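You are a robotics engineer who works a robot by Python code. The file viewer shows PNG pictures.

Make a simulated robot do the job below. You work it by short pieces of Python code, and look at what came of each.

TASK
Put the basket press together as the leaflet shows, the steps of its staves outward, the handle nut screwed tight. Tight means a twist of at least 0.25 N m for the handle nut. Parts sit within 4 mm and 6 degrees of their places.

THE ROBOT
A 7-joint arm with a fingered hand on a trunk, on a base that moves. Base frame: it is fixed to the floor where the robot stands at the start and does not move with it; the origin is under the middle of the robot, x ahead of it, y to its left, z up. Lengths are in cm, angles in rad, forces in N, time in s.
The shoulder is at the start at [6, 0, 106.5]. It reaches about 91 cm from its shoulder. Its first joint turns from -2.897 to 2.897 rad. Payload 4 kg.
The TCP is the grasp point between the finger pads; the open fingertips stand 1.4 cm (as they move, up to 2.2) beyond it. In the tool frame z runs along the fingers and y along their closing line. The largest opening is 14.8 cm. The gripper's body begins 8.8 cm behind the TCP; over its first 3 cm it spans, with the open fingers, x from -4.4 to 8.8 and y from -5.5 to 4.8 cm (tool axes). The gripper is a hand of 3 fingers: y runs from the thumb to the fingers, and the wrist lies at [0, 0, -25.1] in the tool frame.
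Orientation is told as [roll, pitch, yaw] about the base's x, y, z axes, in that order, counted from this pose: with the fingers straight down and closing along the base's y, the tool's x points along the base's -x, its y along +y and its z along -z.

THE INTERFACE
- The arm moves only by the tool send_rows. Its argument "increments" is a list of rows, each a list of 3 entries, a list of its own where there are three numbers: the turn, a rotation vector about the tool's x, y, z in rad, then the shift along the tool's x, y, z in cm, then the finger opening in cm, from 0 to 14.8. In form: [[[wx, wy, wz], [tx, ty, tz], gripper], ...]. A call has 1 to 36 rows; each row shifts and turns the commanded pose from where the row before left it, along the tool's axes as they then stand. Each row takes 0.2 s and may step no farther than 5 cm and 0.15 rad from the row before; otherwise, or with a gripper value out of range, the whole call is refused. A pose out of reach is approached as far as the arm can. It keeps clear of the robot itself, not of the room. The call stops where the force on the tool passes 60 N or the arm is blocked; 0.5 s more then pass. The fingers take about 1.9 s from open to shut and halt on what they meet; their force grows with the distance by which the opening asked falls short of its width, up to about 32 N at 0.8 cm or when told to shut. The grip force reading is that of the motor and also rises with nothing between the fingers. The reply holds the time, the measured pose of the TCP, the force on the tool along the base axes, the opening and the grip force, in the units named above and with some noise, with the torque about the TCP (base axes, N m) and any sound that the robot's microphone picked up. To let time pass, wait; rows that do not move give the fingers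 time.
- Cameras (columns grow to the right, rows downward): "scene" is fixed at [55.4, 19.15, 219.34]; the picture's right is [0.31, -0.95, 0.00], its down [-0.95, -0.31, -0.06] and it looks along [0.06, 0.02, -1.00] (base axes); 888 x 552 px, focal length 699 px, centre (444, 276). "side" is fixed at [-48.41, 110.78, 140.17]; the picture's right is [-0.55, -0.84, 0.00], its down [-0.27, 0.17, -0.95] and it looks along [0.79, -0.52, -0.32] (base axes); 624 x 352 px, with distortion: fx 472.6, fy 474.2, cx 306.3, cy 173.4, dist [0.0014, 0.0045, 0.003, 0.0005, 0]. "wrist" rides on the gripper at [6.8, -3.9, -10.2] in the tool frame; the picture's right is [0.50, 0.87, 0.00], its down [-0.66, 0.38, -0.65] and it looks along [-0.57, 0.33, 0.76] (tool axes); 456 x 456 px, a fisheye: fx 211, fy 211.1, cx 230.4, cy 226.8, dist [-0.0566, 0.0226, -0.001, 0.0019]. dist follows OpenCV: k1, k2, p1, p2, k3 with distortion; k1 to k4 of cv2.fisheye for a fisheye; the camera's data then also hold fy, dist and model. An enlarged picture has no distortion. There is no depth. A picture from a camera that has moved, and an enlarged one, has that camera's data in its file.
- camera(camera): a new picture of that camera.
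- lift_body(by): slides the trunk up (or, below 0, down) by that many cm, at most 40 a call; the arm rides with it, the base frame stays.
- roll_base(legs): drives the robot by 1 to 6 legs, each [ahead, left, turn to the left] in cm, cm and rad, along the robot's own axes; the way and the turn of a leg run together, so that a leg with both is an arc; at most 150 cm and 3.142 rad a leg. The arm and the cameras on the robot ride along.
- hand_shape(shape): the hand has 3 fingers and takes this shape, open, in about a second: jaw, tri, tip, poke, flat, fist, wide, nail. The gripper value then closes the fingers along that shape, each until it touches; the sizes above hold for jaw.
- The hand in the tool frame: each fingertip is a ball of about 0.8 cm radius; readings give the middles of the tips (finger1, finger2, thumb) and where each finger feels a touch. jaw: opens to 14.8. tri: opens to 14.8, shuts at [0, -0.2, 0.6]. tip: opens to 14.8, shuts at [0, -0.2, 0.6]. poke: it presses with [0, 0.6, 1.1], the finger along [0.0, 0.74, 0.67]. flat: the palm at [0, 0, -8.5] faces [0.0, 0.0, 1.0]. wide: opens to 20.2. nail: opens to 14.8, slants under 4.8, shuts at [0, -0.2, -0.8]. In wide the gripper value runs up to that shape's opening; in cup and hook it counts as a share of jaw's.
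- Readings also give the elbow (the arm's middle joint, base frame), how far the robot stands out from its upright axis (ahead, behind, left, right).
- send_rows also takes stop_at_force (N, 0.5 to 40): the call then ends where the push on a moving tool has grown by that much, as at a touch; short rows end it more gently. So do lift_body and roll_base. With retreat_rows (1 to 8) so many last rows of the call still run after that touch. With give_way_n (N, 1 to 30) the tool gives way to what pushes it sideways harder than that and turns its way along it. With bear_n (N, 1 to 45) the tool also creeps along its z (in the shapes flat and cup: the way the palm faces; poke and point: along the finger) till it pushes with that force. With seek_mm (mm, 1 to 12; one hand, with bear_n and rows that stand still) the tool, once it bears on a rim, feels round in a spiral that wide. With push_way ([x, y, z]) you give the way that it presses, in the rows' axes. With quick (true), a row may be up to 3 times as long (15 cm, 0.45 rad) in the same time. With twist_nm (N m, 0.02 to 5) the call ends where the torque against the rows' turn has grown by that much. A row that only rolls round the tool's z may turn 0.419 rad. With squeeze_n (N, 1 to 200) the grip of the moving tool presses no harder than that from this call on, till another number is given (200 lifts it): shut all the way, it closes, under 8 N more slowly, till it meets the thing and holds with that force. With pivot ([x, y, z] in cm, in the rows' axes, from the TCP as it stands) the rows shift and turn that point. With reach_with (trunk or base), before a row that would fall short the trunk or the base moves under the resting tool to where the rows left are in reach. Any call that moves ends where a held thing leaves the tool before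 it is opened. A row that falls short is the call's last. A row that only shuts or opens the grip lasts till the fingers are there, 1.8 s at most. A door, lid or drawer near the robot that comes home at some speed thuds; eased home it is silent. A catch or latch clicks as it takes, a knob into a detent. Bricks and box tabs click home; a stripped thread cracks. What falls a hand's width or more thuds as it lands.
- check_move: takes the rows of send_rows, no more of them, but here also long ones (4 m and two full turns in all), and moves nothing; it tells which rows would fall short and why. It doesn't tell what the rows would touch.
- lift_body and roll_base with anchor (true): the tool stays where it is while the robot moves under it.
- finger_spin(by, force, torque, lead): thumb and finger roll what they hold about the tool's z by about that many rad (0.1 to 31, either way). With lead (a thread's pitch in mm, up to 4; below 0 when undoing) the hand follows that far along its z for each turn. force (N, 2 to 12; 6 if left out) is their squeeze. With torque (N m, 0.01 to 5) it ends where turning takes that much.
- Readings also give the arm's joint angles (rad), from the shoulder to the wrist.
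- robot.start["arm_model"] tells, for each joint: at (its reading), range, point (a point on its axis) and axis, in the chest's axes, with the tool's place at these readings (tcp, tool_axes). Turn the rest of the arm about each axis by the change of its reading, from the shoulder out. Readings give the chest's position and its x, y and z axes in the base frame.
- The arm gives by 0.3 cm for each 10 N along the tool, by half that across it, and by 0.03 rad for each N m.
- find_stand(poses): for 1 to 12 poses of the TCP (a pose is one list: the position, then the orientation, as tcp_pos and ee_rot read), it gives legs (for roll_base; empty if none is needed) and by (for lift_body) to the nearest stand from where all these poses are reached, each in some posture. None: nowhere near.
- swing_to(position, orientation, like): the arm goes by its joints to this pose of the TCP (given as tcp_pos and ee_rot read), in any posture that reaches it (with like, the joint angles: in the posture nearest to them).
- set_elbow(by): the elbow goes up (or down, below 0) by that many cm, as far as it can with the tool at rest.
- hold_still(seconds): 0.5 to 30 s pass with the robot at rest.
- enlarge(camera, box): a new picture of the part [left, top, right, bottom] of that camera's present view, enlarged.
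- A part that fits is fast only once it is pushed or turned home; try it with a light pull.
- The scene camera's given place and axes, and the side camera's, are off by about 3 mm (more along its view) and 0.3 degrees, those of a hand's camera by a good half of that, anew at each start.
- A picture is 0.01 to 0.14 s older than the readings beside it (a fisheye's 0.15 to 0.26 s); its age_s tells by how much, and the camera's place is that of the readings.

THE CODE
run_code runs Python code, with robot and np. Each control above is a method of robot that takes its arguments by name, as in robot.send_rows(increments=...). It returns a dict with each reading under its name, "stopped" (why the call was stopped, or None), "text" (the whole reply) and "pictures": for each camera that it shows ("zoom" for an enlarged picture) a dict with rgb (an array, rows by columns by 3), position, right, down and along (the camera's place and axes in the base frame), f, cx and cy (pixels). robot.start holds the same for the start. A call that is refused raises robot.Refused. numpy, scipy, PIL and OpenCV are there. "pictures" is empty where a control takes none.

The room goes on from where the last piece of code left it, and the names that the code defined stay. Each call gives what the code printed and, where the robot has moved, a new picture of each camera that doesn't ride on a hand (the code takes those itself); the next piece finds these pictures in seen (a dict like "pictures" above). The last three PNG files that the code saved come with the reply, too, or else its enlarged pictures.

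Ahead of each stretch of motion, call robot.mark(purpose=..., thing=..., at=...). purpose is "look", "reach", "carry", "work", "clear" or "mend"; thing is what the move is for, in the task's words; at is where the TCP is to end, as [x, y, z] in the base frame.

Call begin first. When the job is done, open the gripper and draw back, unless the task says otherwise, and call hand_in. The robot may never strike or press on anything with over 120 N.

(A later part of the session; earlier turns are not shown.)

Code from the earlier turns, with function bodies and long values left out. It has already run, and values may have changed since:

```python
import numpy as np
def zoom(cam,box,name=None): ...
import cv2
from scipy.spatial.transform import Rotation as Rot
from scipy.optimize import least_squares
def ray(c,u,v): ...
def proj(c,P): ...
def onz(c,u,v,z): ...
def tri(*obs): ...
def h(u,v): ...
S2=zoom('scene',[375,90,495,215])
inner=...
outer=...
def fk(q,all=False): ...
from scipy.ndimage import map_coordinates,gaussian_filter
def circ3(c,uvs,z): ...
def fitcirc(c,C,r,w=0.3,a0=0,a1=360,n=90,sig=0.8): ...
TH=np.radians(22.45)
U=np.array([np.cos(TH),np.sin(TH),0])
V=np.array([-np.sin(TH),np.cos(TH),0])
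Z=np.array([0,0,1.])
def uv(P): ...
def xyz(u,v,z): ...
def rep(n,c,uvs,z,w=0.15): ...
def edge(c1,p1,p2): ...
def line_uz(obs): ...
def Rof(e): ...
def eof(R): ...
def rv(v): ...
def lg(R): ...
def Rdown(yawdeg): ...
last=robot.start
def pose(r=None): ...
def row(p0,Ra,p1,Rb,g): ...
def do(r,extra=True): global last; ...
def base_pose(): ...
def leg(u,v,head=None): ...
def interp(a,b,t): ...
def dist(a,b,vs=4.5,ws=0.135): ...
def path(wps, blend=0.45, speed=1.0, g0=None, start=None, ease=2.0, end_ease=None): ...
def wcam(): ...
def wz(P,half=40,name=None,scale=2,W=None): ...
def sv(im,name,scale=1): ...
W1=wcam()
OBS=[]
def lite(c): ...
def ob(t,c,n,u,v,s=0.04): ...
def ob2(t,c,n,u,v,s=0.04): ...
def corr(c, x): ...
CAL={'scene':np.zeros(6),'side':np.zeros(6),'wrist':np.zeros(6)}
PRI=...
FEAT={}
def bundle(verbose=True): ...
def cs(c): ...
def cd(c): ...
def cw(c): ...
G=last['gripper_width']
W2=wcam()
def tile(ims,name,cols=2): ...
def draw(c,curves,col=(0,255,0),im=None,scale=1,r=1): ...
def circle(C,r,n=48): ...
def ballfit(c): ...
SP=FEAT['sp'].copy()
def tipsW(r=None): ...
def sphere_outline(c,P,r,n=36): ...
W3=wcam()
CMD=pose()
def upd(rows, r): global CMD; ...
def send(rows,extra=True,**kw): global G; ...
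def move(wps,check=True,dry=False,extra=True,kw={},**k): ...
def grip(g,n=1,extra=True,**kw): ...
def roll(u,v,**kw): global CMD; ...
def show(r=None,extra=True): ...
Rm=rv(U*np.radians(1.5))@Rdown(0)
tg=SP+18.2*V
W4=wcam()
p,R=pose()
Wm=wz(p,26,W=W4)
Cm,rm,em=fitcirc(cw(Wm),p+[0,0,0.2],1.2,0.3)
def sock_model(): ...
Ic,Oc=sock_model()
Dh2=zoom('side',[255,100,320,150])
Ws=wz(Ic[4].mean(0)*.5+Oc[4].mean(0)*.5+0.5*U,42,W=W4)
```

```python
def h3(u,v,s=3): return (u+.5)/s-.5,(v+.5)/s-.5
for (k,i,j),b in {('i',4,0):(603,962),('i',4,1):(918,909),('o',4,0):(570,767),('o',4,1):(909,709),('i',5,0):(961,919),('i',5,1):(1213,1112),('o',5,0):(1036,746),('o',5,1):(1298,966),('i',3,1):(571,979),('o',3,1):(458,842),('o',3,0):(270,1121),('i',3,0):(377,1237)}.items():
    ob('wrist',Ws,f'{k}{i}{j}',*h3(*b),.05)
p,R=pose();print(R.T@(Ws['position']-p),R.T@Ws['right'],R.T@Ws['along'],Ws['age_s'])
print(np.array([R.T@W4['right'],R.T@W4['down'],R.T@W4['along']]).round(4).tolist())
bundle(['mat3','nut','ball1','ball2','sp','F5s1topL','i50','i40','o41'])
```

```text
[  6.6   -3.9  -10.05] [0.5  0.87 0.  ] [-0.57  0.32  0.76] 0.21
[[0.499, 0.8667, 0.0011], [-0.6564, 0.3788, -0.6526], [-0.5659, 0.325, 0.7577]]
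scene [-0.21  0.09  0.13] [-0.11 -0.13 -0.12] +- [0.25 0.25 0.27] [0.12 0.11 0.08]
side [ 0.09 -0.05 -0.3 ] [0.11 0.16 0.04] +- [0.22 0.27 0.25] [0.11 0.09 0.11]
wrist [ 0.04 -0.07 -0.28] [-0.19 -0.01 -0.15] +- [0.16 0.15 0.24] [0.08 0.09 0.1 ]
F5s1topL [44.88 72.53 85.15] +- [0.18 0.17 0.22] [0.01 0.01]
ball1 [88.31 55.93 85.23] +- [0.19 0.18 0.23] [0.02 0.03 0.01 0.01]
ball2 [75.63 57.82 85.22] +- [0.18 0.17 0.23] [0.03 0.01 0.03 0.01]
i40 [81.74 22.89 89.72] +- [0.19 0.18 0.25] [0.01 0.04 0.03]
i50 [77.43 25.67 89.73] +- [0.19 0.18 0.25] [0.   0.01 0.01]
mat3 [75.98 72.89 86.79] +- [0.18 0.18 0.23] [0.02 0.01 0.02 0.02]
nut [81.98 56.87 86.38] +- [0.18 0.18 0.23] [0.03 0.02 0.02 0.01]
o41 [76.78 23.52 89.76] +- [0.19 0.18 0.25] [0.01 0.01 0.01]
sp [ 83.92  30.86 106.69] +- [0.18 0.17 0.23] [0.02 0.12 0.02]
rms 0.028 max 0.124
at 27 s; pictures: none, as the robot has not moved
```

```python
for k in range(3):
    W5=wcam();print(W5['position'],W5['along'].round(4).tolist(),W5['age_s'])
print(W4['position'],Ws['position'],Wm['position'])
Ws2=wz(Ic[4].mean(0)*.5+Oc[4].mean(0)*.5+0.5*U,42,W=W4)
a=cv2.cvtColor(Ws['rgb'],cv2.COLOR_RGB2GRAY).astype(np.float32);b=cv2.cvtColor(Ws2['rgb'],cv2.COLOR_RGB2GRAY).astype(np.float32)
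print(cv2.phaseCorrelate(a,b),Ws2['cx']-Ws['cx'],Ws2['cy']-Ws['cy'])
print(last['text'])
```

```text
[ 79.42  24.22 118.93] [0.3926, 0.5361, -0.7473] 0.21
[ 79.42  24.22 118.93] [0.3926, 0.5361, -0.7473] 0.21
[ 79.42  24.22 118.93] [0.3926, 0.5361, -0.7473] 0.21
[ 79.42  24.22 118.93] [ 79.42  24.22 118.93] [ 79.42  24.22 118.93]
((0.003925389558077086, 0.002750930399997742), 0.976975274682045) 0.0 0.0
time_s: 27.5
tcp_pos: [83.94, 30.61, 109.01]
ee_rot: [0.031, 0.0, 0.387]
contact_force: [-0.2, -0.1, -0.9]
ft_torque: [-0.02, 0.02, -0.01]
gripper_width: 13.94
grip_force: 3.9
shape: wide
fingertips: [[6.49, 3.71, 0.63], [-6.77, 3.96, 0.69], [0.0, -7.58, 0.7]]
touch: [[5.96, 3.41, 0.5], [-6.27, 3.69, 0.5], [-0.02, -6.99, 0.27]]
joint angles: [0.206, 0.97, -0.592, 0.723, 0.504, 1.559, -2.15]
elbow: [52.11, 34.23, 131.66]
trunk travel left (down, up): [-58.7, 0.3]
robot x, y, heading: [16.86, 28.83, 0.392]
stands out: [70.5, 34.4, 33.7, 32.3]
chest position: [17.31, 28.79, 115.1]
chest axes: [[0.9238, 0.3829, -0.0002], [-0.3829, 0.9238, -0.0007], [-0.0001, 0.0007, 1.0]]
at 27 s; pictures: 119_zoom.png
```

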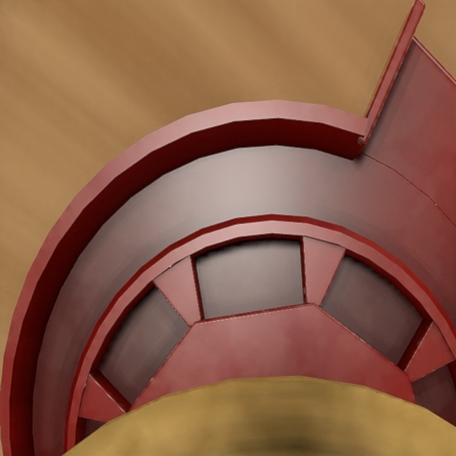

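```python
def wait(s=0.5,extra=False):
    global CMD
    r=do(robot.hold_still(seconds=s),extra);return r
wait(0.6)
W5=wcam();p,R=pose();print(W5['position'],R.T@(W5['position']-p))
print('W2',Rof([0.001,0,0.393]).T@(W2['position']-[76.25,72.81,90.4]),'W3',Rof([0.046,0.005,0.395]).T@(W3['position']-[76.8,71.07,86.2]),'W1',Rof([0.001,-0.001,0.397]).T@(W1['position']-[48.96,49.89,115.97]))
Ws2=wz(Ic[4].mean(0)*.5+Oc[4].mean(0)*.5+0.5*U,42,W=W4)
b=cv2.cvtColor(Ws2['rgb'],cv2.COLOR_RGB2GRAY).astype(np.float32)
print(cv2.phaseCorrelate(a[:360],b[:360]),Ws2['cx']-Ws['cx'],Ws2['cy']-Ws['cy'])
```

```text
t 28.1 | uv [ 89.35  -3.91 108.93] rot [0.031, 0.002, 0.387] F [0.4, 0.3, -0.2] T [-0.01, 0.0, 0.0] w 13.94 gf 3.2 
  >> mean force : [-0.27, 0.01, -0.68]
  >> touch : [[5.92, 3.37, 0.48], [-6.17, 3.57, 0.51], [0.06, -7.03, 0.31]]
[ 79.43  24.18 118.87] [  6.71  -3.8  -10.05]
W2 [  6.68  -3.91 -10.2 ] W3 [  6.67  -3.76 -10.25] W1 [  6.81  -3.9  -10.29]
((-2.650392501351945, -2.3423571077747454), 0.9558056887873897) 0.0 0.0
at 28 s; pictures: scene, side, 122_zoom.png
```

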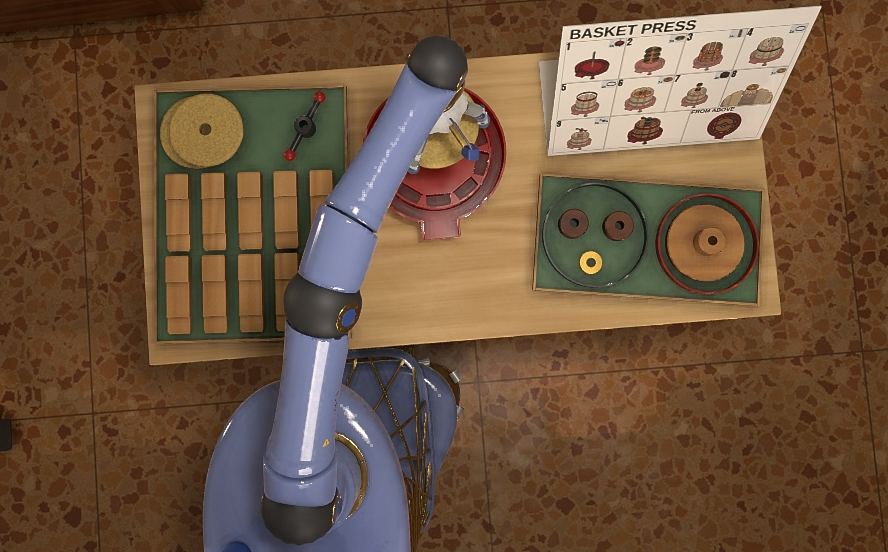

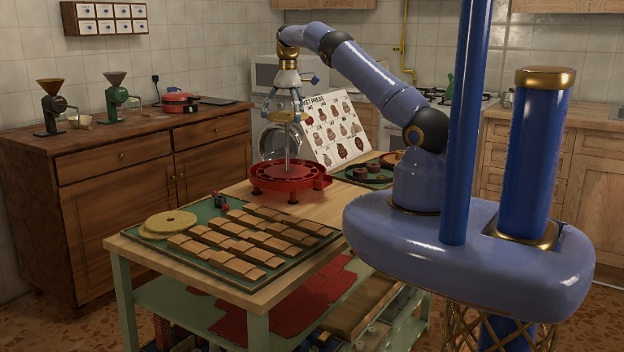

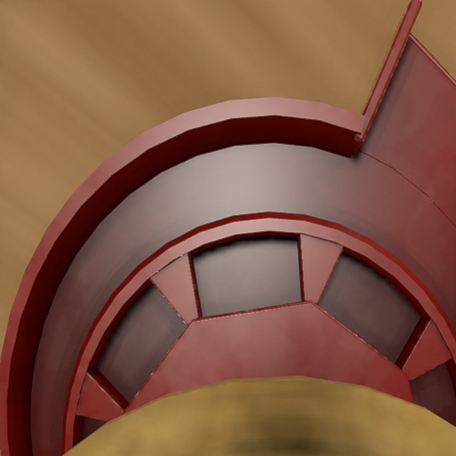

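```python
OBS[:]=[o for o in OBS if not (o[0]=='wrist' and np.allclose(o[1]['position'],Ws['position']))]
for (k,i,j),b_ in {('i',4,0):(603,962),('i',4,1):(918,909),('o',4,0):(570,767),('o',4,1):(909,709),('i',5,0):(961,919),('i',5,1):(1213,1112),('o',5,0):(1036,746),('o',5,1):(1298,966),('i',3,1):(571,979),('o',3,1):(458,842),('o',3,0):(270,1121),('i',3,0):(377,1237)}.items():
    u_,v_=h3(*b_);ob('wrist',Ws2,f'{k}{i}{j}',u_-2.65,v_-2.34,.05)
UNSET={tuple(np.round(W1['position'],0)),tuple(np.round(W2['position'],0))}
def bundle(verbose=True):
    names=sorted({o[2] for o in OBS});names=[n for n in names if sum(o[2]==n for o in OBS)>1]
    obs=[o for o in OBS if o[2] in names]
    P0=[tri(*[(corr(o[1],CAL[o[0]]),o[3],o[4]) for o in obs if o[2]==n])[0] for n in names]
    views=sorted({tuple(np.round(o[1]['position'],0)) for o in obs if o[0]=='wrist'})
    vs=np.array([[.1,.1,.1,.0015,.0015,.0015] if v in UNSET else [.02,.02,.02,.0004,.0004,.0004] for v in views])
    T=['scene','side','wrist'];nv=len(views)
    pre=[]
    for o in obs:
        c=o[1];A=np.array([c['right'],c['down'],c['along']],float).T;uu,_,vt=np.linalg.svd(A);A=uu@vt
        cc=dict(c);cc['right'],cc['down'],cc['along']=np.eye(3);cc['position']=np.zeros(3)
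        pre.append((T.index(o[0]),views.index(tuple(np.round(c['position'],0))) if o[0]=='wrist' else -1,names.index(o[2]),np.array(c['position'],float),A,ray(cc,o[3],o[4])[1],o[5]))
    ti,vi,ni,po,AA,dd,sg=[np.array(a) for a in zip(*pre)]
    def res(x,raw=False):
        cal=x[:18].reshape(3,6);vw=np.vstack([x[18:18+6*nv].reshape(nv,6),np.zeros(6)]);P=x[18+6*nv:].reshape(-1,3)
        xx=cal[ti]+vw[vi];o=po+np.einsum('nij,nj->ni',AA,xx[:,:3]);d=np.einsum('nij,nj->ni',AA,Rot.from_rotvec(xx[:,3:]).apply(dd))
        e=np.cross(P[ni]-o,d)
        if raw: return np.linalg.norm(e,axis=1)
        return np.r_[(e/sg[:,None]).ravel(),np.concatenate([cal[i]/PRI[t] for i,t in enumerate(T)]),(vw[:-1]/vs).ravel()]
    s=least_squares(res,np.r_[np.concatenate([CAL[t] for t in T]),np.zeros(6*nv),np.ravel(P0)],loss='soft_l1',f_scale=2.5,x_scale='jac')
    sd=np.sqrt(np.diag(np.linalg.inv(s.jac.T@s.jac)))
    for i,t in enumerate(T): CAL[t]=s.x[6*i:6*i+6];print(t,CAL[t][:3],np.degrees(CAL[t][3:]),'+-',sd[6*i:6*i+3],np.degrees(sd[6*i+3:6*i+6]))
    e=res(s.x,True)
    for i,n in enumerate(names):
        FEAT[n]=s.x[18+6*nv+3*i:21+6*nv+3*i]
        if verbose is True or (verbose and n in verbose): print(n,FEAT[n],uv(FEAT[n]),'+-',sd[18+6*nv+3*i:21+6*nv+3*i],e[ni==i])
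    print('rms',np.sqrt((e**2).mean()).round(3),'max',e.max().round(3))
CAMP=np.array([6.755,-3.9,-10.17]);CAMR=np.array([[0.5,0.866,0],[-0.6559,0.3787,-0.653],[-0.5655,0.3265,0.7574]]).T
def cpose(W=None):
    W=W or wcam();A=np.array([W['right'],W['down'],W['along']],float).T
    uu,_,vt=np.linalg.svd(A@CAMR.T);R=uu@vt;return np.array(W['position'])-R@CAMP,R
bundle(['mat3','sp','F5s1topL','i50'])
SP=FEAT['sp'].copy();p,R=cpose();print(uv(p),eof(R).round(4).tolist())
Wm=wz(p,26);Cm,rm,em=fitcirc(cw(Wm),p+[0,0,0.2],1.2,0.3);print(uv(Cm),rm,em,uv(SP),'tool',R.T@(Cm-p))
```

```text
scene [-0.14  0.1   0.13] [-0.13 -0.16 -0.09] +- [0.25 0.25 0.28] [0.12 0.11 0.08]
side [ 0.02 -0.04 -0.48] [0.06 0.19 0.  ] +- [0.22 0.27 0.29] [0.11 0.09 0.12]
wrist [ 0.   -0.06 -0.19] [-0.15  0.08 -0.04] +- [0.16 0.15 0.23] [0.1  0.11 0.11]
F5s1topL [44.84 72.59 85.  ] [69.17 49.97 85.  ] +- [0.18 0.17 0.22] [0.01 0.01]
i50 [77.43 25.65 89.52] [81.36 -5.86 89.52] +- [0.18 0.17 0.25] [0.   0.01 0.  ]
mat3 [75.99 72.95 86.62] [98.09 38.4  86.62] +- [0.17 0.18 0.24] [0.01 0.01 0.01 0.  ]
sp [ 83.93  30.84 106.52] [ 89.35  -3.55 106.52] +- [0.17 0.17 0.23] [0.02 0.09 0.02]
rms 0.024 max 0.098
[ 89.4   -3.82 108.81] [0.0302, 0.0021, 0.3862]
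[ 89.4   -3.75 109.01] 1.19 0.008 [ 89.35  -3.55 106.52] tool [-0.    0.07 -0.2 ]
at 28 s; pictures: 126_zoom.png
```

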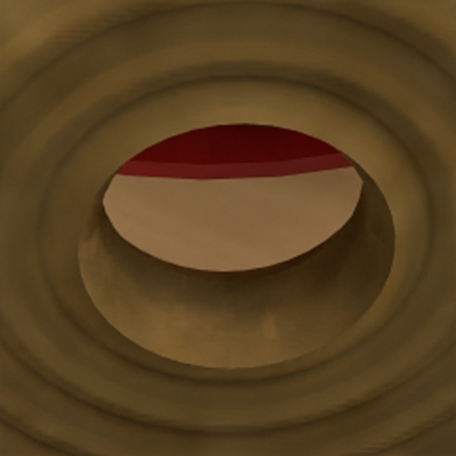

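```python
def upd(rows,r):
    global CMD
    pm,Rm_=cpose()
    if r['stopped'] or rows is None: CMD=(pm,Rm_);return
    p,R=CMD
    for w,t,g in rows: p=p+R@np.array(t);R=R@rv(w)
    e=pm-p;w=lg(Rm_@R.T);print('   at',uv(pm),'meas-cmd',uv(e),(1000*uv(w)).round(0),'mrad')
    k=0.5 if np.linalg.norm(r['contact_force'])<3 else 0.0
    if np.linalg.norm(e)>1.0: k=1.0
    CMD=(p+k*e,rv(k*w)@R)
def roll(u,v,**kw):
    global CMD
    r=do(robot.roll_base(legs=[leg(u,v)],**kw));CMD=cpose();return r
CMD=cpose();p,R=CMD
off=Cm-p;tg=SP-off
move([([tg[0],tg[1],108.0],R,13.4),([tg[0],tg[1],105.3],R,13.4)],speed=0.3,kw=dict(stop_at_force=2.5),extra=False)
if not last['stopped']:
    move([([tg[0],tg[1],98.8],R,13.4)],speed=0.4,extra=False)
W5=wcam();sv(W5['rgb'],'a.png',1.5)
Dh2=zoom('side',[250,110,330,200]);sv(Dh2['rgb'],'b.png',2)
```

```text
t 30.1 | uv [ 89.17  -3.65 105.46] rot [0.031, 0.001, 0.387] F [-0.4, -0.7, -0.1] T [0.01, 0.01, 0.01] w 13.95 gf 4.4 
  >> touch : [[5.99, 3.37, 0.49], [-6.19, 3.55, 0.5], [-0.04, -6.94, 0.29]]
   at [ 89.32  -3.6  105.52] meas-cmd [-0.02  0.02  0.22] [ 2. -2. -0.] mrad
t 31.6 | uv [89.33 -3.57 98.59] rot [0.031, 0.001, 0.387] F [-0.8, -0.2, -0.5] T [-0.02, -0.01, -0.02] w 13.95 gf 3.8 
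  >> touch : [[5.99, 3.38, 0.5], [-6.16, 3.56, 0.52], [-0.03, -7.01, 0.23]]
   at [89.43 -3.68 98.59] meas-cmd [ 0.09 -0.06 -0.21] [ 1. -2. -0.] mrad
at 32 s; pictures: scene, side, a.png, b.png
```

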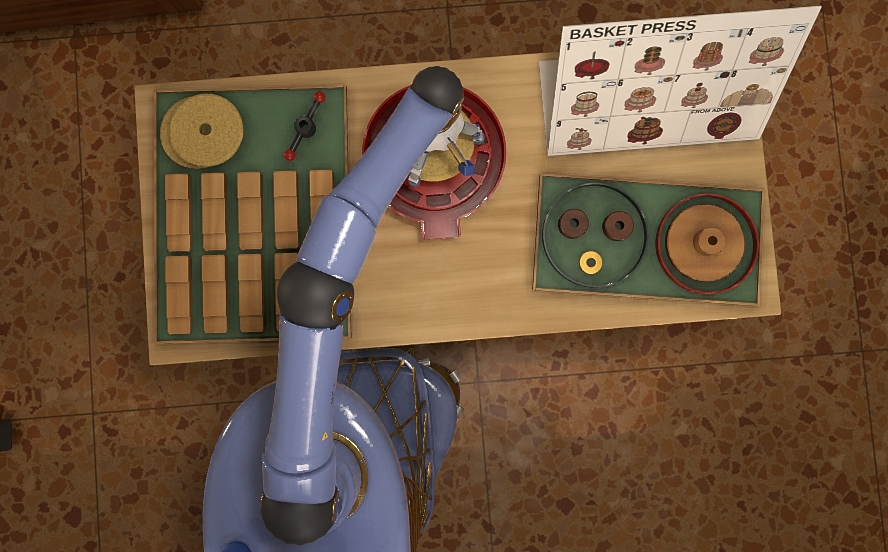

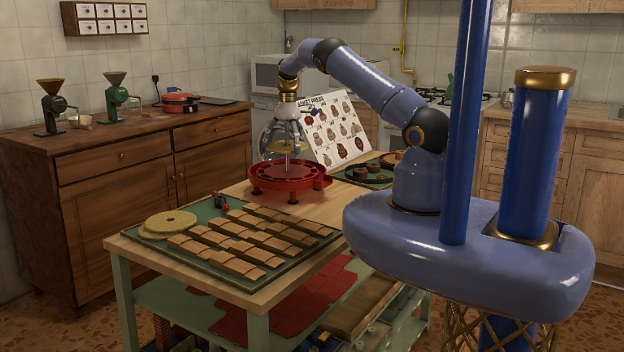

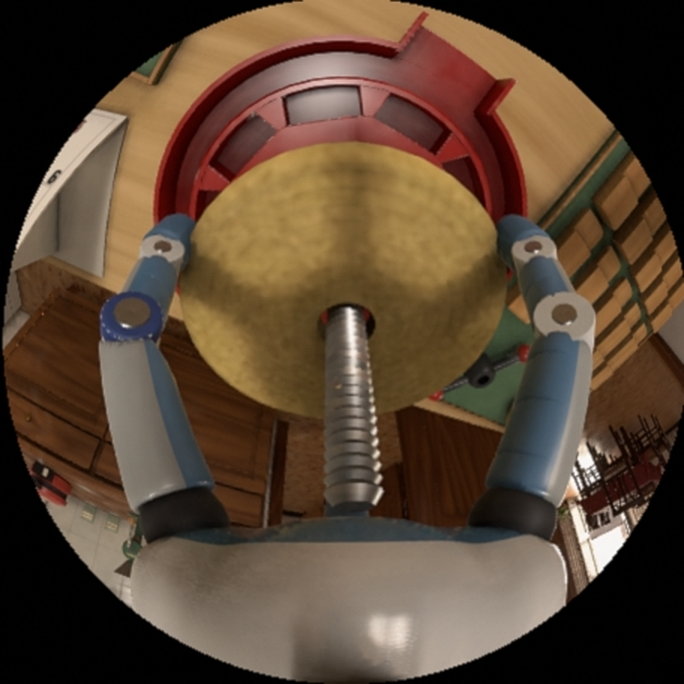

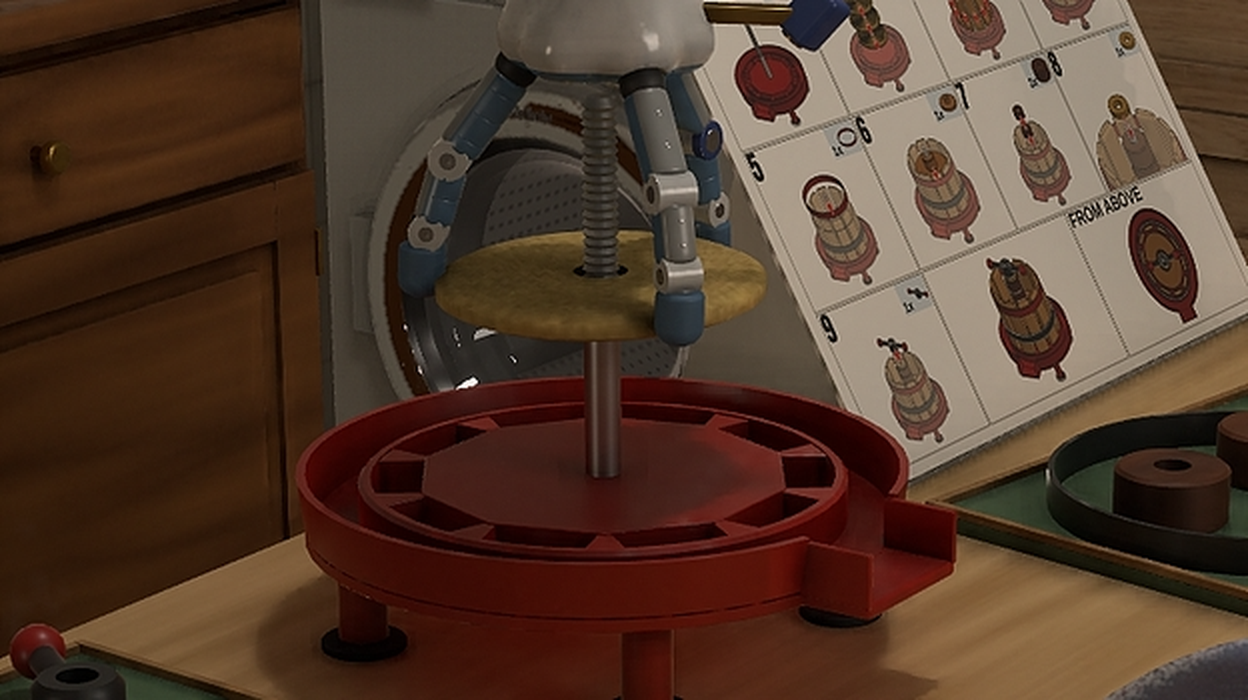

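```python
robot.mark(purpose='clear',thing='first mat',at=[SP[0],SP[1],109.5])
grip(15.6,n=4)
W5=wcam();sv(W5['rgb'],'a.png',1.5)
Dh2=zoom('side',[250,110,330,200]);sv(Dh2['rgb'],'b.png',2)
Wt=wz(SP,36,W=W5);sv(draw(cw(Wt),[circle(SP,0.55,24),circle(SP-[0,0,.25],0.8,24)],scale=1.5),'c.png')
```

```text
t 33.6 | uv [89.31 -3.6  98.7 ] rot [0.031, -0.001, 0.387] F [-0.4, -0.8, -0.3] T [0.04, 0.02, -0.01] w 15.45 gf 0.0 
  tips [[7.45, 4.23, 0.42], [-7.43, 4.14, 0.46], [0.01, -8.51, 0.43]] q [0.169, 1.018, -0.545, 0.958, 0.504, 1.292, -2.197] chest [ 27.    19.95 115.1 ] head 0.06
  >> mean force : [-0.15, 0.1, -0.13]
   at [89.33 -3.51 98.76] meas-cmd [-0.06  0.13  0.06] [-0. -1. -0.] mrad
at 34 s; pictures: scene, side, a.png, b.png, c.png
```

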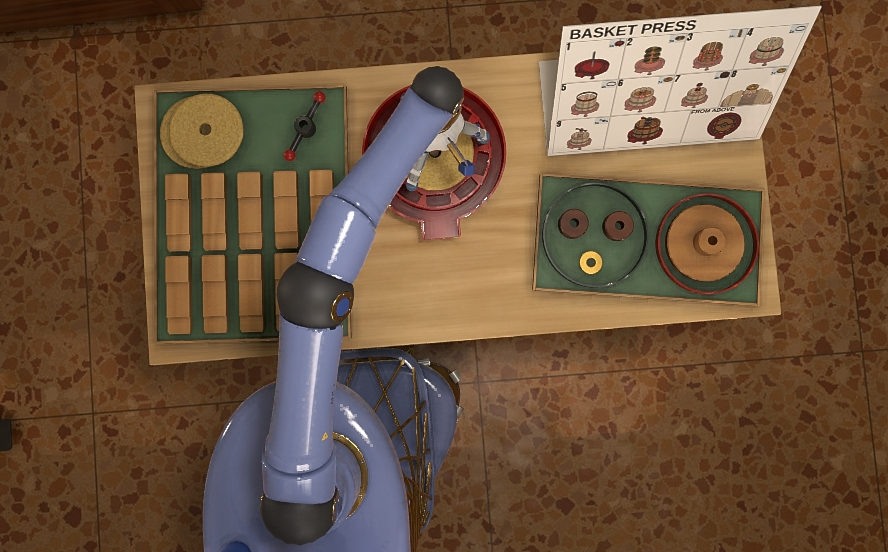

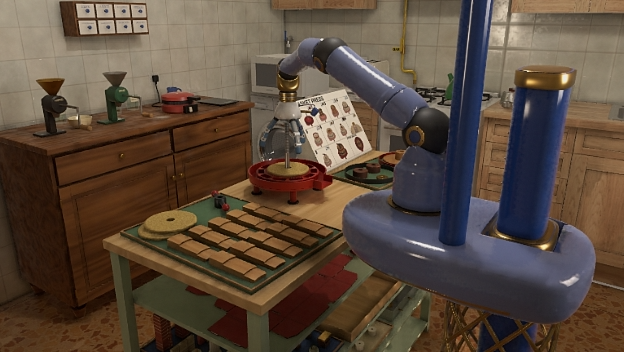

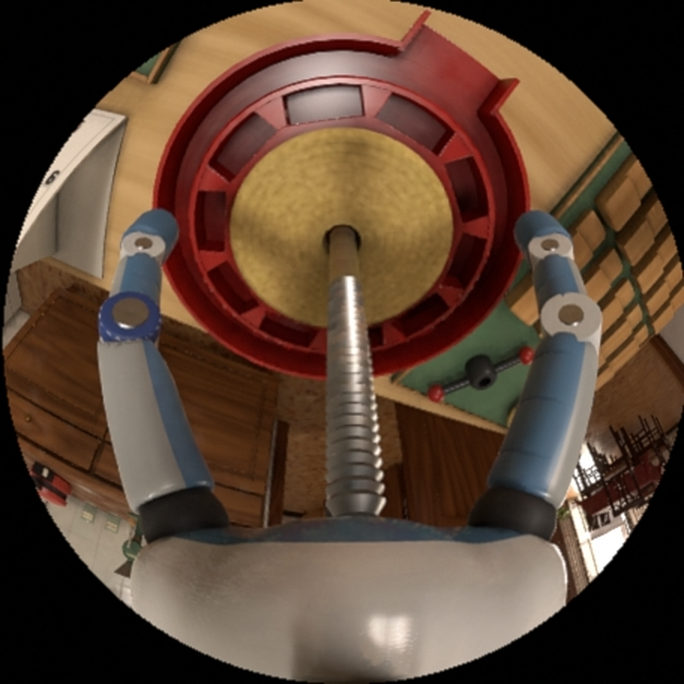

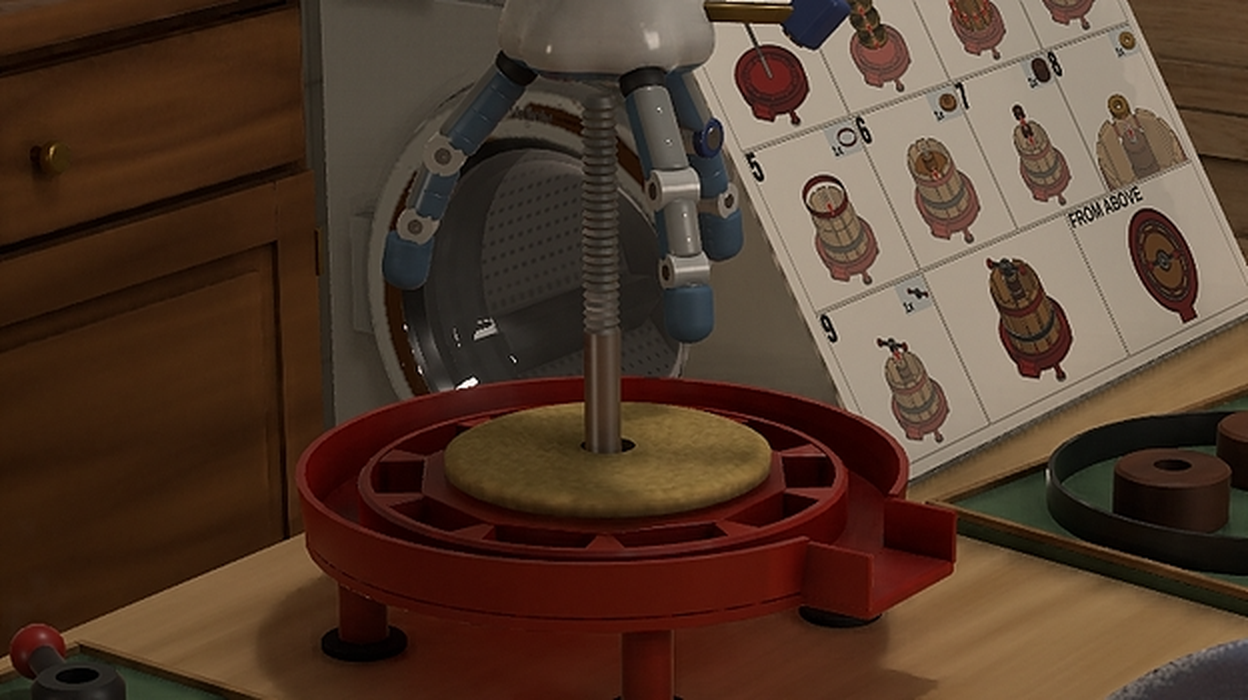

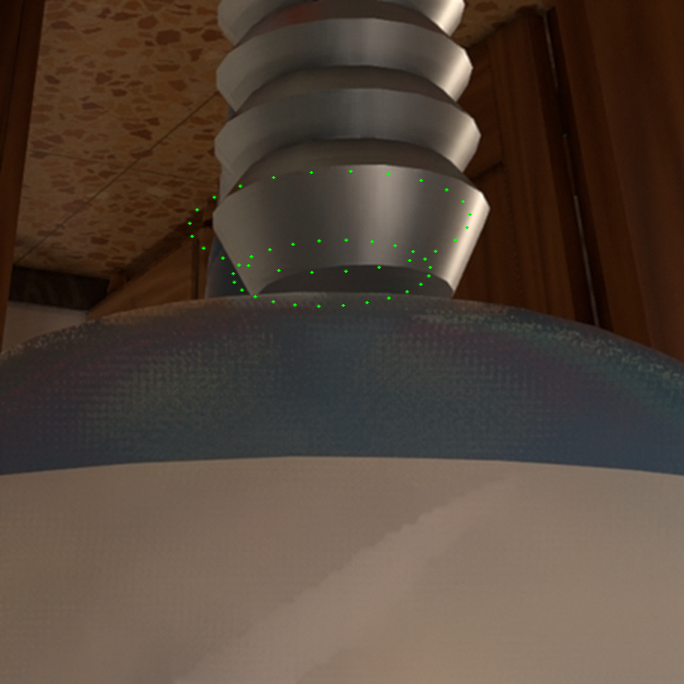

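```python
def mpose():
    (p1,R1),(p2,R2)=pose(),cpose();return (p1+p2)/2,R1@rv(lg(R1.T@R2)/2)
def setcam(c,ps):
    d=dict(c);d['position']=ps[0]+ps[1]@CAMP;d['right'],d['down'],d['along']=(ps[1]@CAMR).T;return d
def wz(P,half=30,name=None,scale=2,W=None,ps=None):
    W=W or wcam();c=proj(W,P)[0]
    b=[c[0]-half,c[1]-half,c[0]+half,c[1]+half]
    sh=[max(0,-b[0])-max(0,b[2]-456),max(0,-b[1])-max(0,b[3]-456)]
    z=zoom('wrist',[int(round(b[0]+sh[0])),int(round(b[1]+sh[1])),int(round(b[2]+sh[0])),int(round(b[3]+sh[1]))])
    z=setcam(z,ps or mpose())
    if name: sv(z['rgb'],name,scale)
    return z
def upd(rows,r):
    global CMD
    pm,Rm_=mpose()
    if r['stopped'] or rows is None: CMD=(pm,Rm_);return
    p,R=CMD
    for w,t,g in rows: p=p+R@np.array(t);R=R@rv(w)
    e=pm-p;w=lg(Rm_@R.T);print('   at',uv(pm),'meas-cmd',uv(e),(1000*uv(w)).round(0),'mrad')
    k=0.5 if np.linalg.norm(r['contact_force'])<3 else 0.0
    if np.linalg.norm(e)>1.0: k=1.0
    CMD=(p+k*e,rv(k*w)@R)
def roll(u,v,**kw):
    global CMD
    r=do(robot.roll_base(legs=[leg(u,v)],**kw));CMD=mpose();return r
def edgefit(cams,model,x0,sig,wins=(0.35,0.2,0.1),blur=1.0,gmin=1.0):
    # model(x)-> points (N,3), tangents (N,3); windows in cm
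    x=np.array(x0,float);sig=np.array(sig,float)
    ims=[gaussian_filter(np.sqrt(c['rgb'].astype(float)*255),(blur,blur,0)) for c in cams]
    for w in wins:
        P,T=model(x);data=[]
        for c,im in zip(cams,ims):
            q=proj(c,P);t=proj(c,P+0.02*T)-q;t/=np.linalg.norm(t,axis=1)[:,None];n=np.c_[-t[:,1],t[:,0]]
            d=P-c['position'];d/=np.linalg.norm(d,axis=1)[:,None];b=np.cross(d,T);b/=np.linalg.norm(b,axis=1)[:,None]
            sc=np.abs(((proj(c,P+0.02*b)-q)*n).sum(1))/0.02
            s=np.linspace(-1,1,41)[None,:]*w*sc[:,None];Q=q[:,None,:]+s[...,None]*n[:,None,:]
            ok=(Q.min((1,2))>1)&(Q[...,0].max(1)<im.shape[1]-2)&(Q[...,1].max(1)<im.shape[0]-2)&(d@c['along']>0.05)
            v=np.stack([map_coordinates(im[...,k],[Q[...,1],Q[...,0]],order=1) for k in range(3)],-1)
            g=np.linalg.norm(np.gradient(v,axis=1),axis=-1)/(s[:,1]-s[:,0])[:,None]
            gw=g*np.exp(-0.5*np.linspace(-1,1,41)**2)[None,:]
            i=np.argmax(gw[:,1:-1],1)+1;ar=np.arange(len(P));ok&=g[ar,i]>gmin
            data.append((c,ok,Q[ar,i],n,sc))
        def res(y):
            P_,_=model(y)
            return np.r_[np.concatenate([(((proj(c,P_[ok])-e[ok])*n[ok]).sum(1)/sc[ok])/0.03 for c,ok,e,n,sc in data if ok.any()]),3*(y-x0)/sig]
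        s=least_squares(res,x,loss='cauchy',f_scale=max(1,w/0.1),x_scale=sig);x=s.x
    r=s.fun[:-len(x)]
    return x,round(float(np.median(np.abs(r))*0.03),3),len(r)
def seg(a,b,n): a=np.array(a,float);b=np.array(b,float);return np.linspace(a,b,n),np.tile((b-a)/np.linalg.norm(b-a),(n,1))
def arc(R,t0,t1,z,n):
    t=np.linspace(t0,t1,n);r=np.sqrt(R*R-t*t);return np.c_[r,t,0*t+z],np.c_[-t/R,r/R,0*t]
def cat(*L): return np.vstack([l[0] for l in L]),np.vstack([l[1] for l in L])
SOCK=cat(seg([8.2,2.28,0],[9.85,2.28,0],10),seg([8.2,-2.28,0],[9.85,-2.28,0],10),seg([8.0,-2.1,0],[8.0,2.1,0],12),arc(10.3,-2.1,2.1,0,12))
def ringmodel(ks):
    def m(x):
        L=[]
        for k in ks:
            Rk=rv(Z*(x[3]-k*np.pi/5));L.append((SOCK[0]@Rk.T+x[:3],SOCK[1]@Rk.T))
        return cat(*L)
    return m
PR=np.array([SP[0],SP[1],89.52,np.radians(22.9)])
xs,e,n=edgefit([cs(S2)],ringmodel(range(10)),PR,[1,1,.001,.1]);print('scene',uv(xs[:3]),np.degrees(xs[3]),e,n)
ps=mpose()
def sockc(k,x=None):
    x=PR if x is None else x;a=x[3]-k*np.pi/5;return x[:3]+9.1*np.array([np.cos(a),np.sin(a),0])
ZW={k:wz(sockc(k),36,W=W5,ps=ps) for k in (2,3,4,5,6,7)}
xw,e,n=edgefit([cw(z_) for z_ in ZW.values()],ringmodel(range(2,8)),xs,[1,1,1,.1]);print('wrist',uv(xw[:3]),np.degrees(xw[3]),e,n)
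tile([draw(cw(z_),[ringmodel(range(10))(xw)[0]]) for z_ in ZW.values()],'a.png',3)
```

```text
scene [89.3  -3.5  89.52] 23.001657878205016 0.017 440
wrist [89.36 -3.45 89.49] 23.076271988806358 0.01 456
at 34 s; pictures: a.png
```

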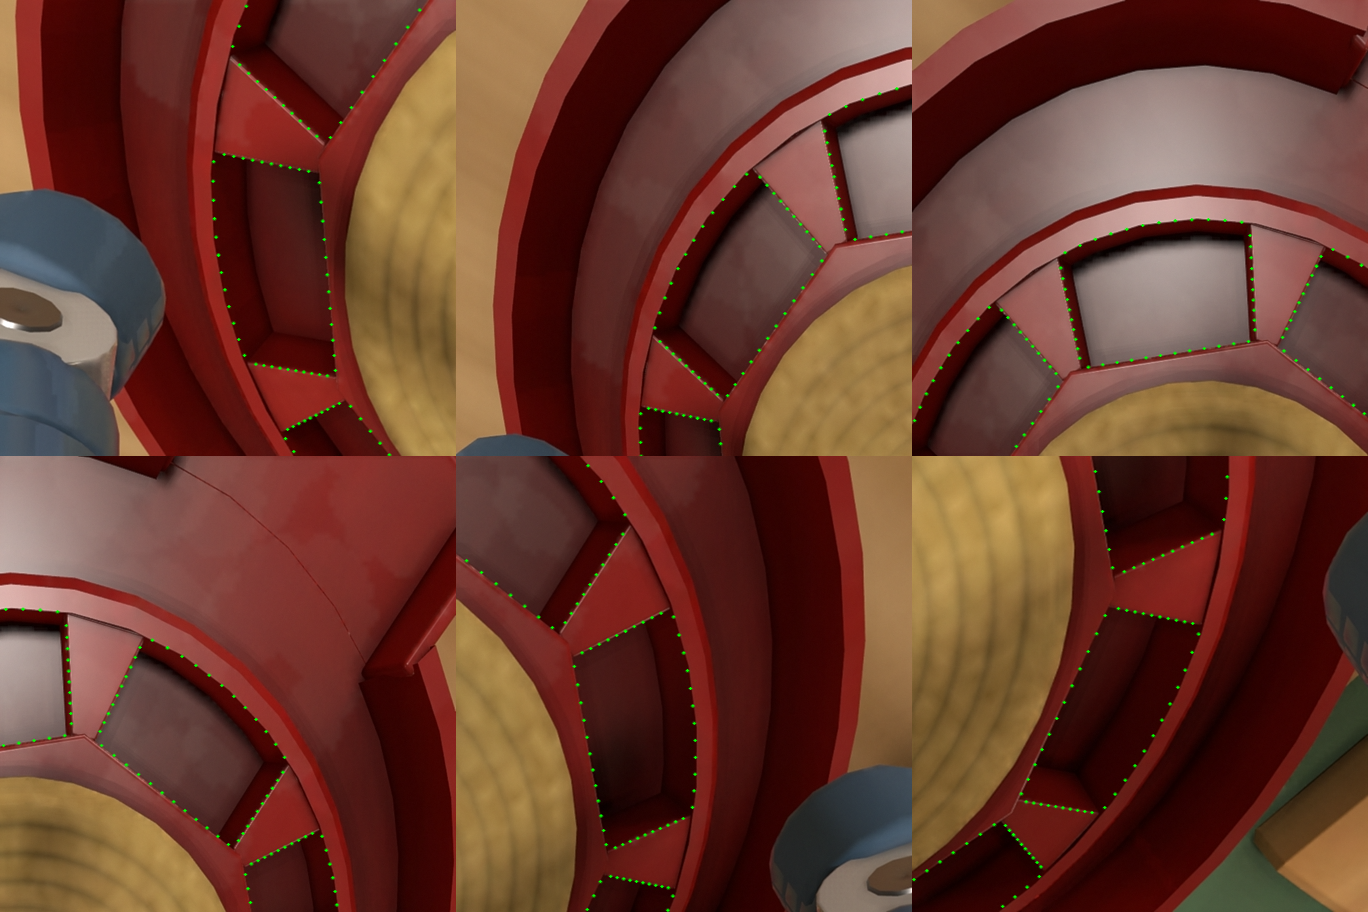

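```python
for k in range(10): ob('scene',S2,f's{k}',*proj(cs(S2),sockc(k,xs))[0],.03)
for k in ZW: ob('wrist',ZW[k],f's{k}',*proj(cw(ZW[k]),sockc(k,xw))[0],.02)
PR=xw.copy()
for d in (1.8,2.0,2.2):
    Rk=rv(Z*(xw[3]-2*np.pi/5));print(d,proj(cw(ZW[2]),xw[:3]+Rk@[10.3,0,-d]),proj(cw(ZW[2]),xw[:3]+Rk@[10.02,2.28,-d]),proj(cw(ZW[2]),xw[:3]+Rk@[10.02,-2.28,-d]))
Sm2=zoom('scene',[150,84,260,176])
C2,r2,e2=fitcirc(cs(Sm2),xyz(98.3,40.4,85.42),1.2,0.5);print(uv(C2),r2,e2)
C2r,r2,e2=fitcirc(cs(Sm2),C2-[0,0,.6],7.15,0.2,a0=-150,a1=30);print(uv(C2r),r2,e2)
C1r,r1,e1=fitcirc(cs(Sm2),xyz(98.3,42.5,83.65),7.15,0.4,a0=55,a1=175);print(uv(C1r),r1,e1)
sv(draw(cs(Sm2),[circle(C2,1.2,20),circle(C2r,r2,60),circle(C1r,r1,60)],scale=1.5),'a.png')
Dm2=zoom('side',[135,195,215,245]);sv(draw(cd(Dm2),[circle(C2,1.2,20),circle(C2r,r2,60),circle(C1r,r1,60)],scale=2),'b.png')
```

```text
1.8 [[248.84 237.81]] [[273.48 332.44]] [[247.05 132.85]]
2.0 [[251.87 235.19]] [[276.12 329.34]] [[250.33 130.86]]
2.2 [[254.86 232.61]] [[278.72 326.29]] [[253.56 128.92]]
[98.24 40.5  85.42] 1.198 0.002
[98.23 40.62 84.82] 7.299 0.01
[98.36 42.86 83.65] 7.196 0.009
at 34 s; pictures: a.png, b.png
```

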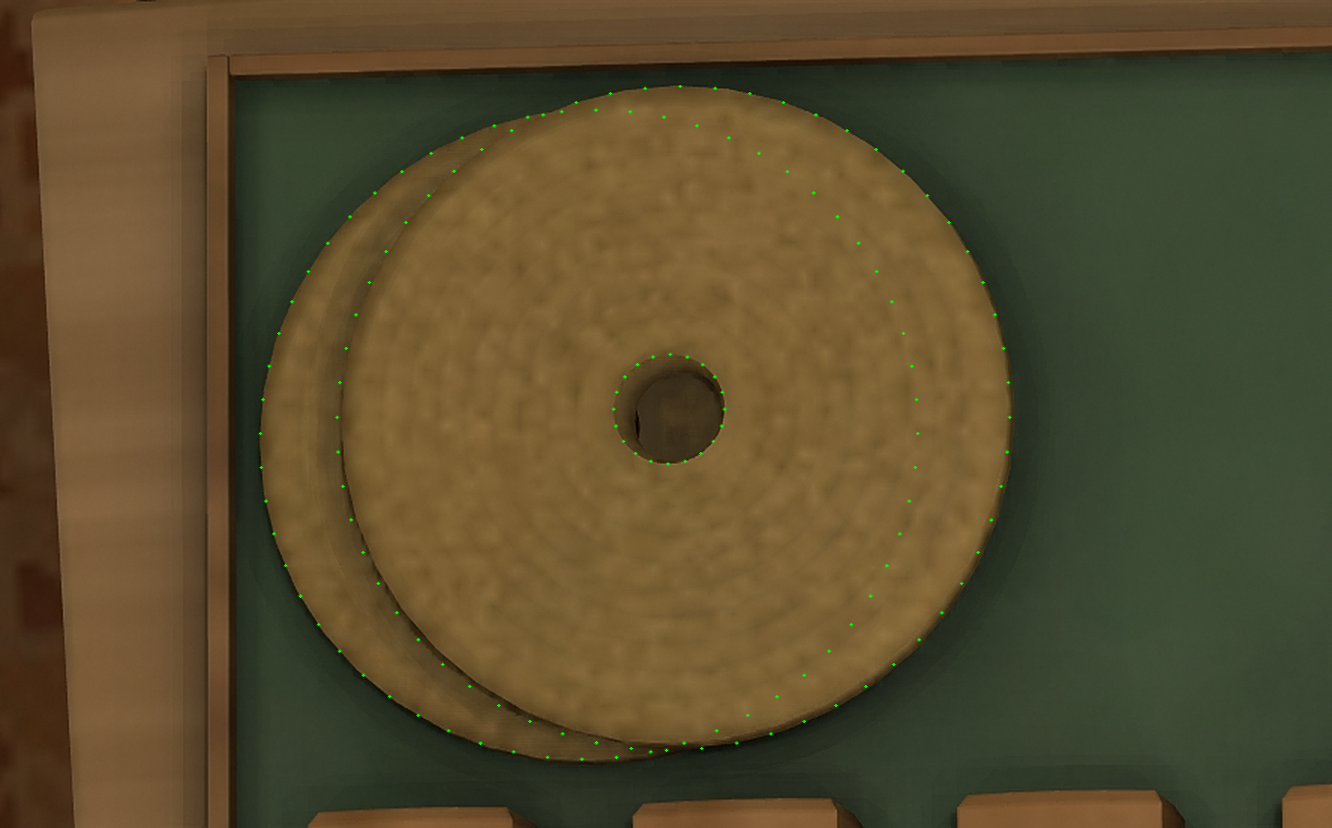

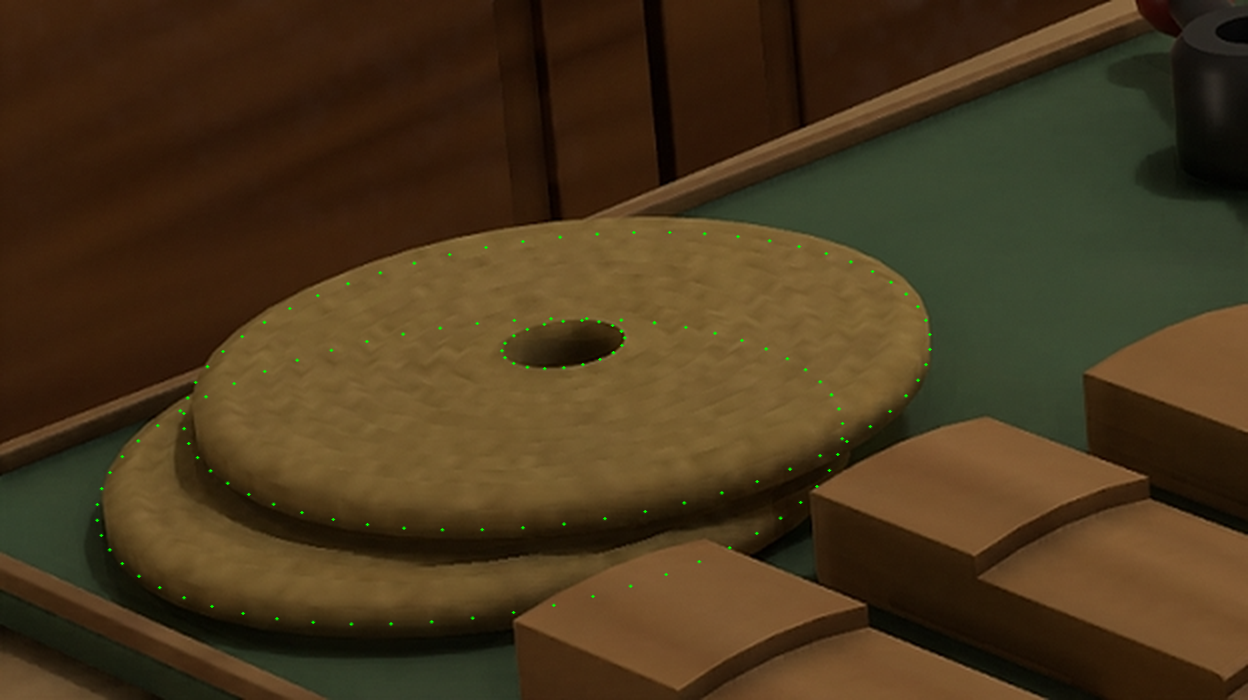

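```python
M2=C2.copy()
robot.mark(purpose='reach',thing='second mat',at=[M2[0],M2[1],85.0])
def Rtilt(yaw,tilt): R=Rdown(yaw);return R@rv([-np.radians(tilt),0,0])
R2=Rtilt(-7,2.5);print(eof(Rtilt(0,2.5)))
p,R=CMD
pre=M2-19.5*V-0.3*U;pre[2]=92
move([([p[0],p[1],111.0],R,15.6,0.3),(xyz(90.5,6,110),R,15.6),(pre,R2,15.5)],speed=0.9)
roll(26.95,39.5)
move([([M2[0],M2[1],87.6],R2,15.4)],speed=0.5)
wait(0.5)
Wm=wz(M2,28);Cm,rm,em=fitcirc(cw(Wm),M2,1.2,0.3);print(uv(Cm),rm,em,uv(M2))
W5=wcam();sv(W5['rgb'],'a.png',1.5)
```

```text
[0.04 0.   0.39]
t 37.4 | uv [98.25 20.64 92.13] rot [0.043, 0.001, 0.272] F [-0.8, -0.4, 0.5] T [0.03, -0.01, 0.03] w 15.45 gf 0.2 
  tips [[7.45, 4.23, 0.42], [-7.43, 4.14, 0.46], [0.01, -8.51, 0.43]] q [-0.136, 1.281, -0.515, 0.599, 0.552, 1.337, -1.613] chest [ 27.    19.95 115.08] head 0.06
   at [98.25 20.6  92.14] meas-cmd [ 0.31 -0.41  0.14] [-0.  1.  3.] mrad
t 39.4 | uv [98.07 40.45 92.2 ] rot [0.043, 0.0, 0.272] F [0.6, 0.1, 0.2] T [-0.02, 0.0, -0.01] w 15.45 gf 0.1 
  tips [[7.45, 4.23, 0.42], [-7.43, 4.14, 0.46], [0.01, -8.51, 0.43]] q [-0.14, 1.276, -0.515, 0.609, 0.552, 1.332, -1.614] chest [ 26.72  39.62 115.14] head 0.06
t 41.0 | uv [98.16 40.42 87.52] rot [0.043, 0.0, 0.272] F [-0.5, -0.2, 0.0] T [0.02, -0.01, 0.01] w 15.13 gf 0.0 
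  tips [[7.45, 4.23, 0.42], [-7.29, 4.2, 0.43], [-0.02, -8.42, 0.36]] q [-0.129, 1.358, -0.494, 0.581, 0.552, 1.272, -1.609] chest [ 26.86  39.61 115.19] head 0.06
   at [98.26 40.43 87.47] meas-cmd [ 0.02 -0.08 -0.13] [-1. -0.  1.] mrad
t 41.5 | uv [98.16 40.41 87.52] rot [0.043, 0.0, 0.272] F [0.2, -0.1, 0.5] T [-0.02, -0.03, 0.01] w 15.13 gf 0.0 
  >> mean force : [0.12, -0.27, 0.04]
[98.18 40.39 85.42] 1.187 0.003 [98.24 40.5  85.42]
at 42 s; pictures: scene, side, a.png
```

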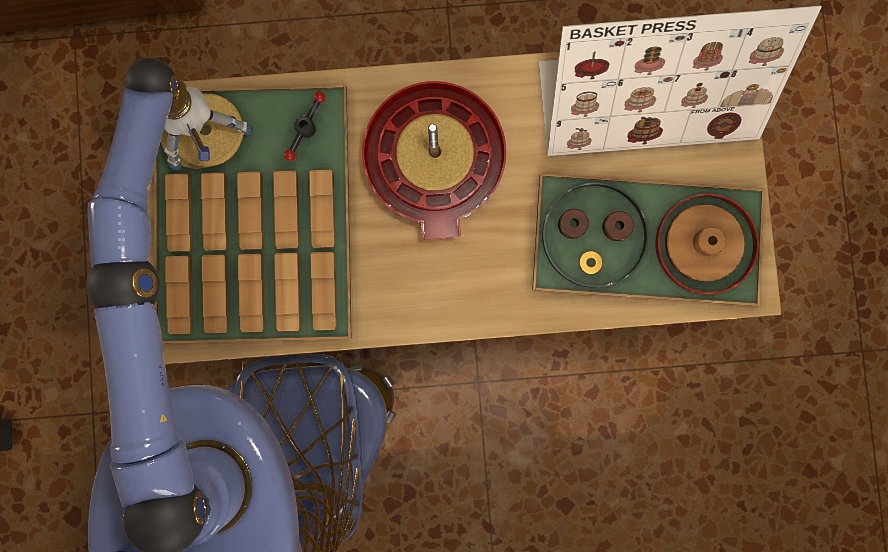

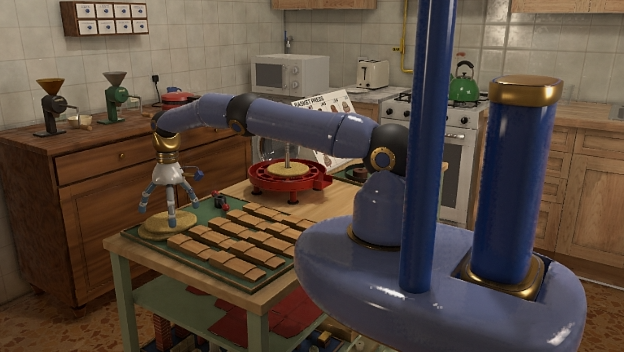

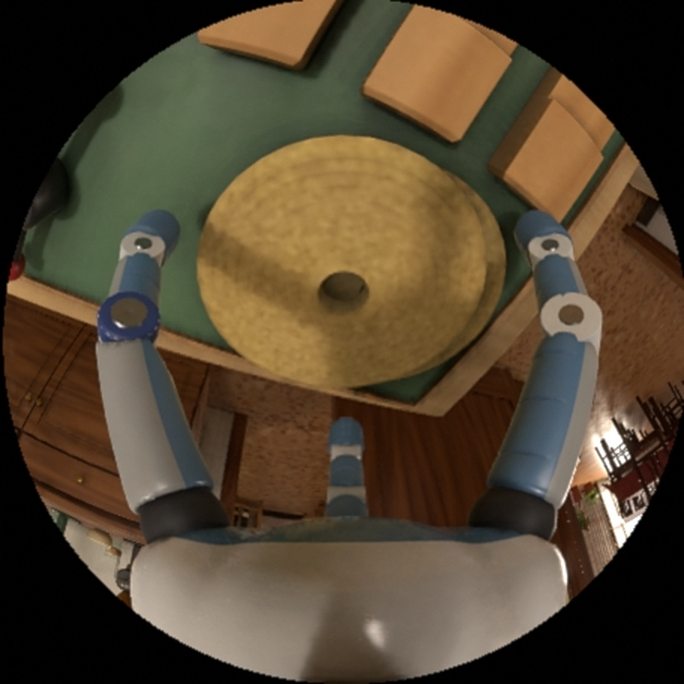

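```python
M2=(Cm+M2)/2
move([([M2[0],M2[1],84.95],R2,15.0)],speed=0.3,kw=dict(stop_at_force=3))
grip(13.4,n=3,squeeze_n=4)
print(tipsW())
```

```text
t 43.1 | uv [98.19 40.51 85.03] rot [0.043, 0.001, 0.272] F [0.6, -0.7, 0.5] T [-0.01, 0.0, 0.04] w 14.9 gf 0.0 
  tips [[7.17, 4.2, 0.46], [-7.15, 4.19, 0.52], [-0.07, -8.36, 0.5]] q [-0.124, 1.407, -0.482, 0.555, 0.55, 1.244, -1.6] chest [ 26.86  39.61 115.19] head 0.06
   at [98.18 40.55 85.02] meas-cmd [-0.03  0.1   0.07] [-1.  1.  2.] mrad
t 44.3 | uv [98.15 40.62 84.97] rot [0.045, 0.001, 0.272] F [-0.4, 0.8, 1.1] T [0.05, 0.1, 0.0] w 14.28 gf 3.7 
  tips [[6.9, 3.87, 0.55], [-6.73, 3.96, 0.59], [-0.03, -7.81, 0.78]] q [-0.122, 1.407, -0.482, 0.553, 0.552, 1.248, -1.602] chest [ 26.85  39.62 115.19] head 0.06
  >> mean force : [-0.19, 0.28, 1.15]
  >> touch : [[6.49, 3.73, 0.83], [-6.33, 3.68, 0.72], [-0.11, -7.01, 0.09]]
   at [98.1  40.67 85.03] meas-cmd [-0.09  0.17  0.05] [ 2. -0.  0.] mrad
[[67.51 76.91 84.6 ]
 [80.61 80.66 84.55]
 [77.31 67.55 83.84]]
at 44 s; pictures: scene, side
```

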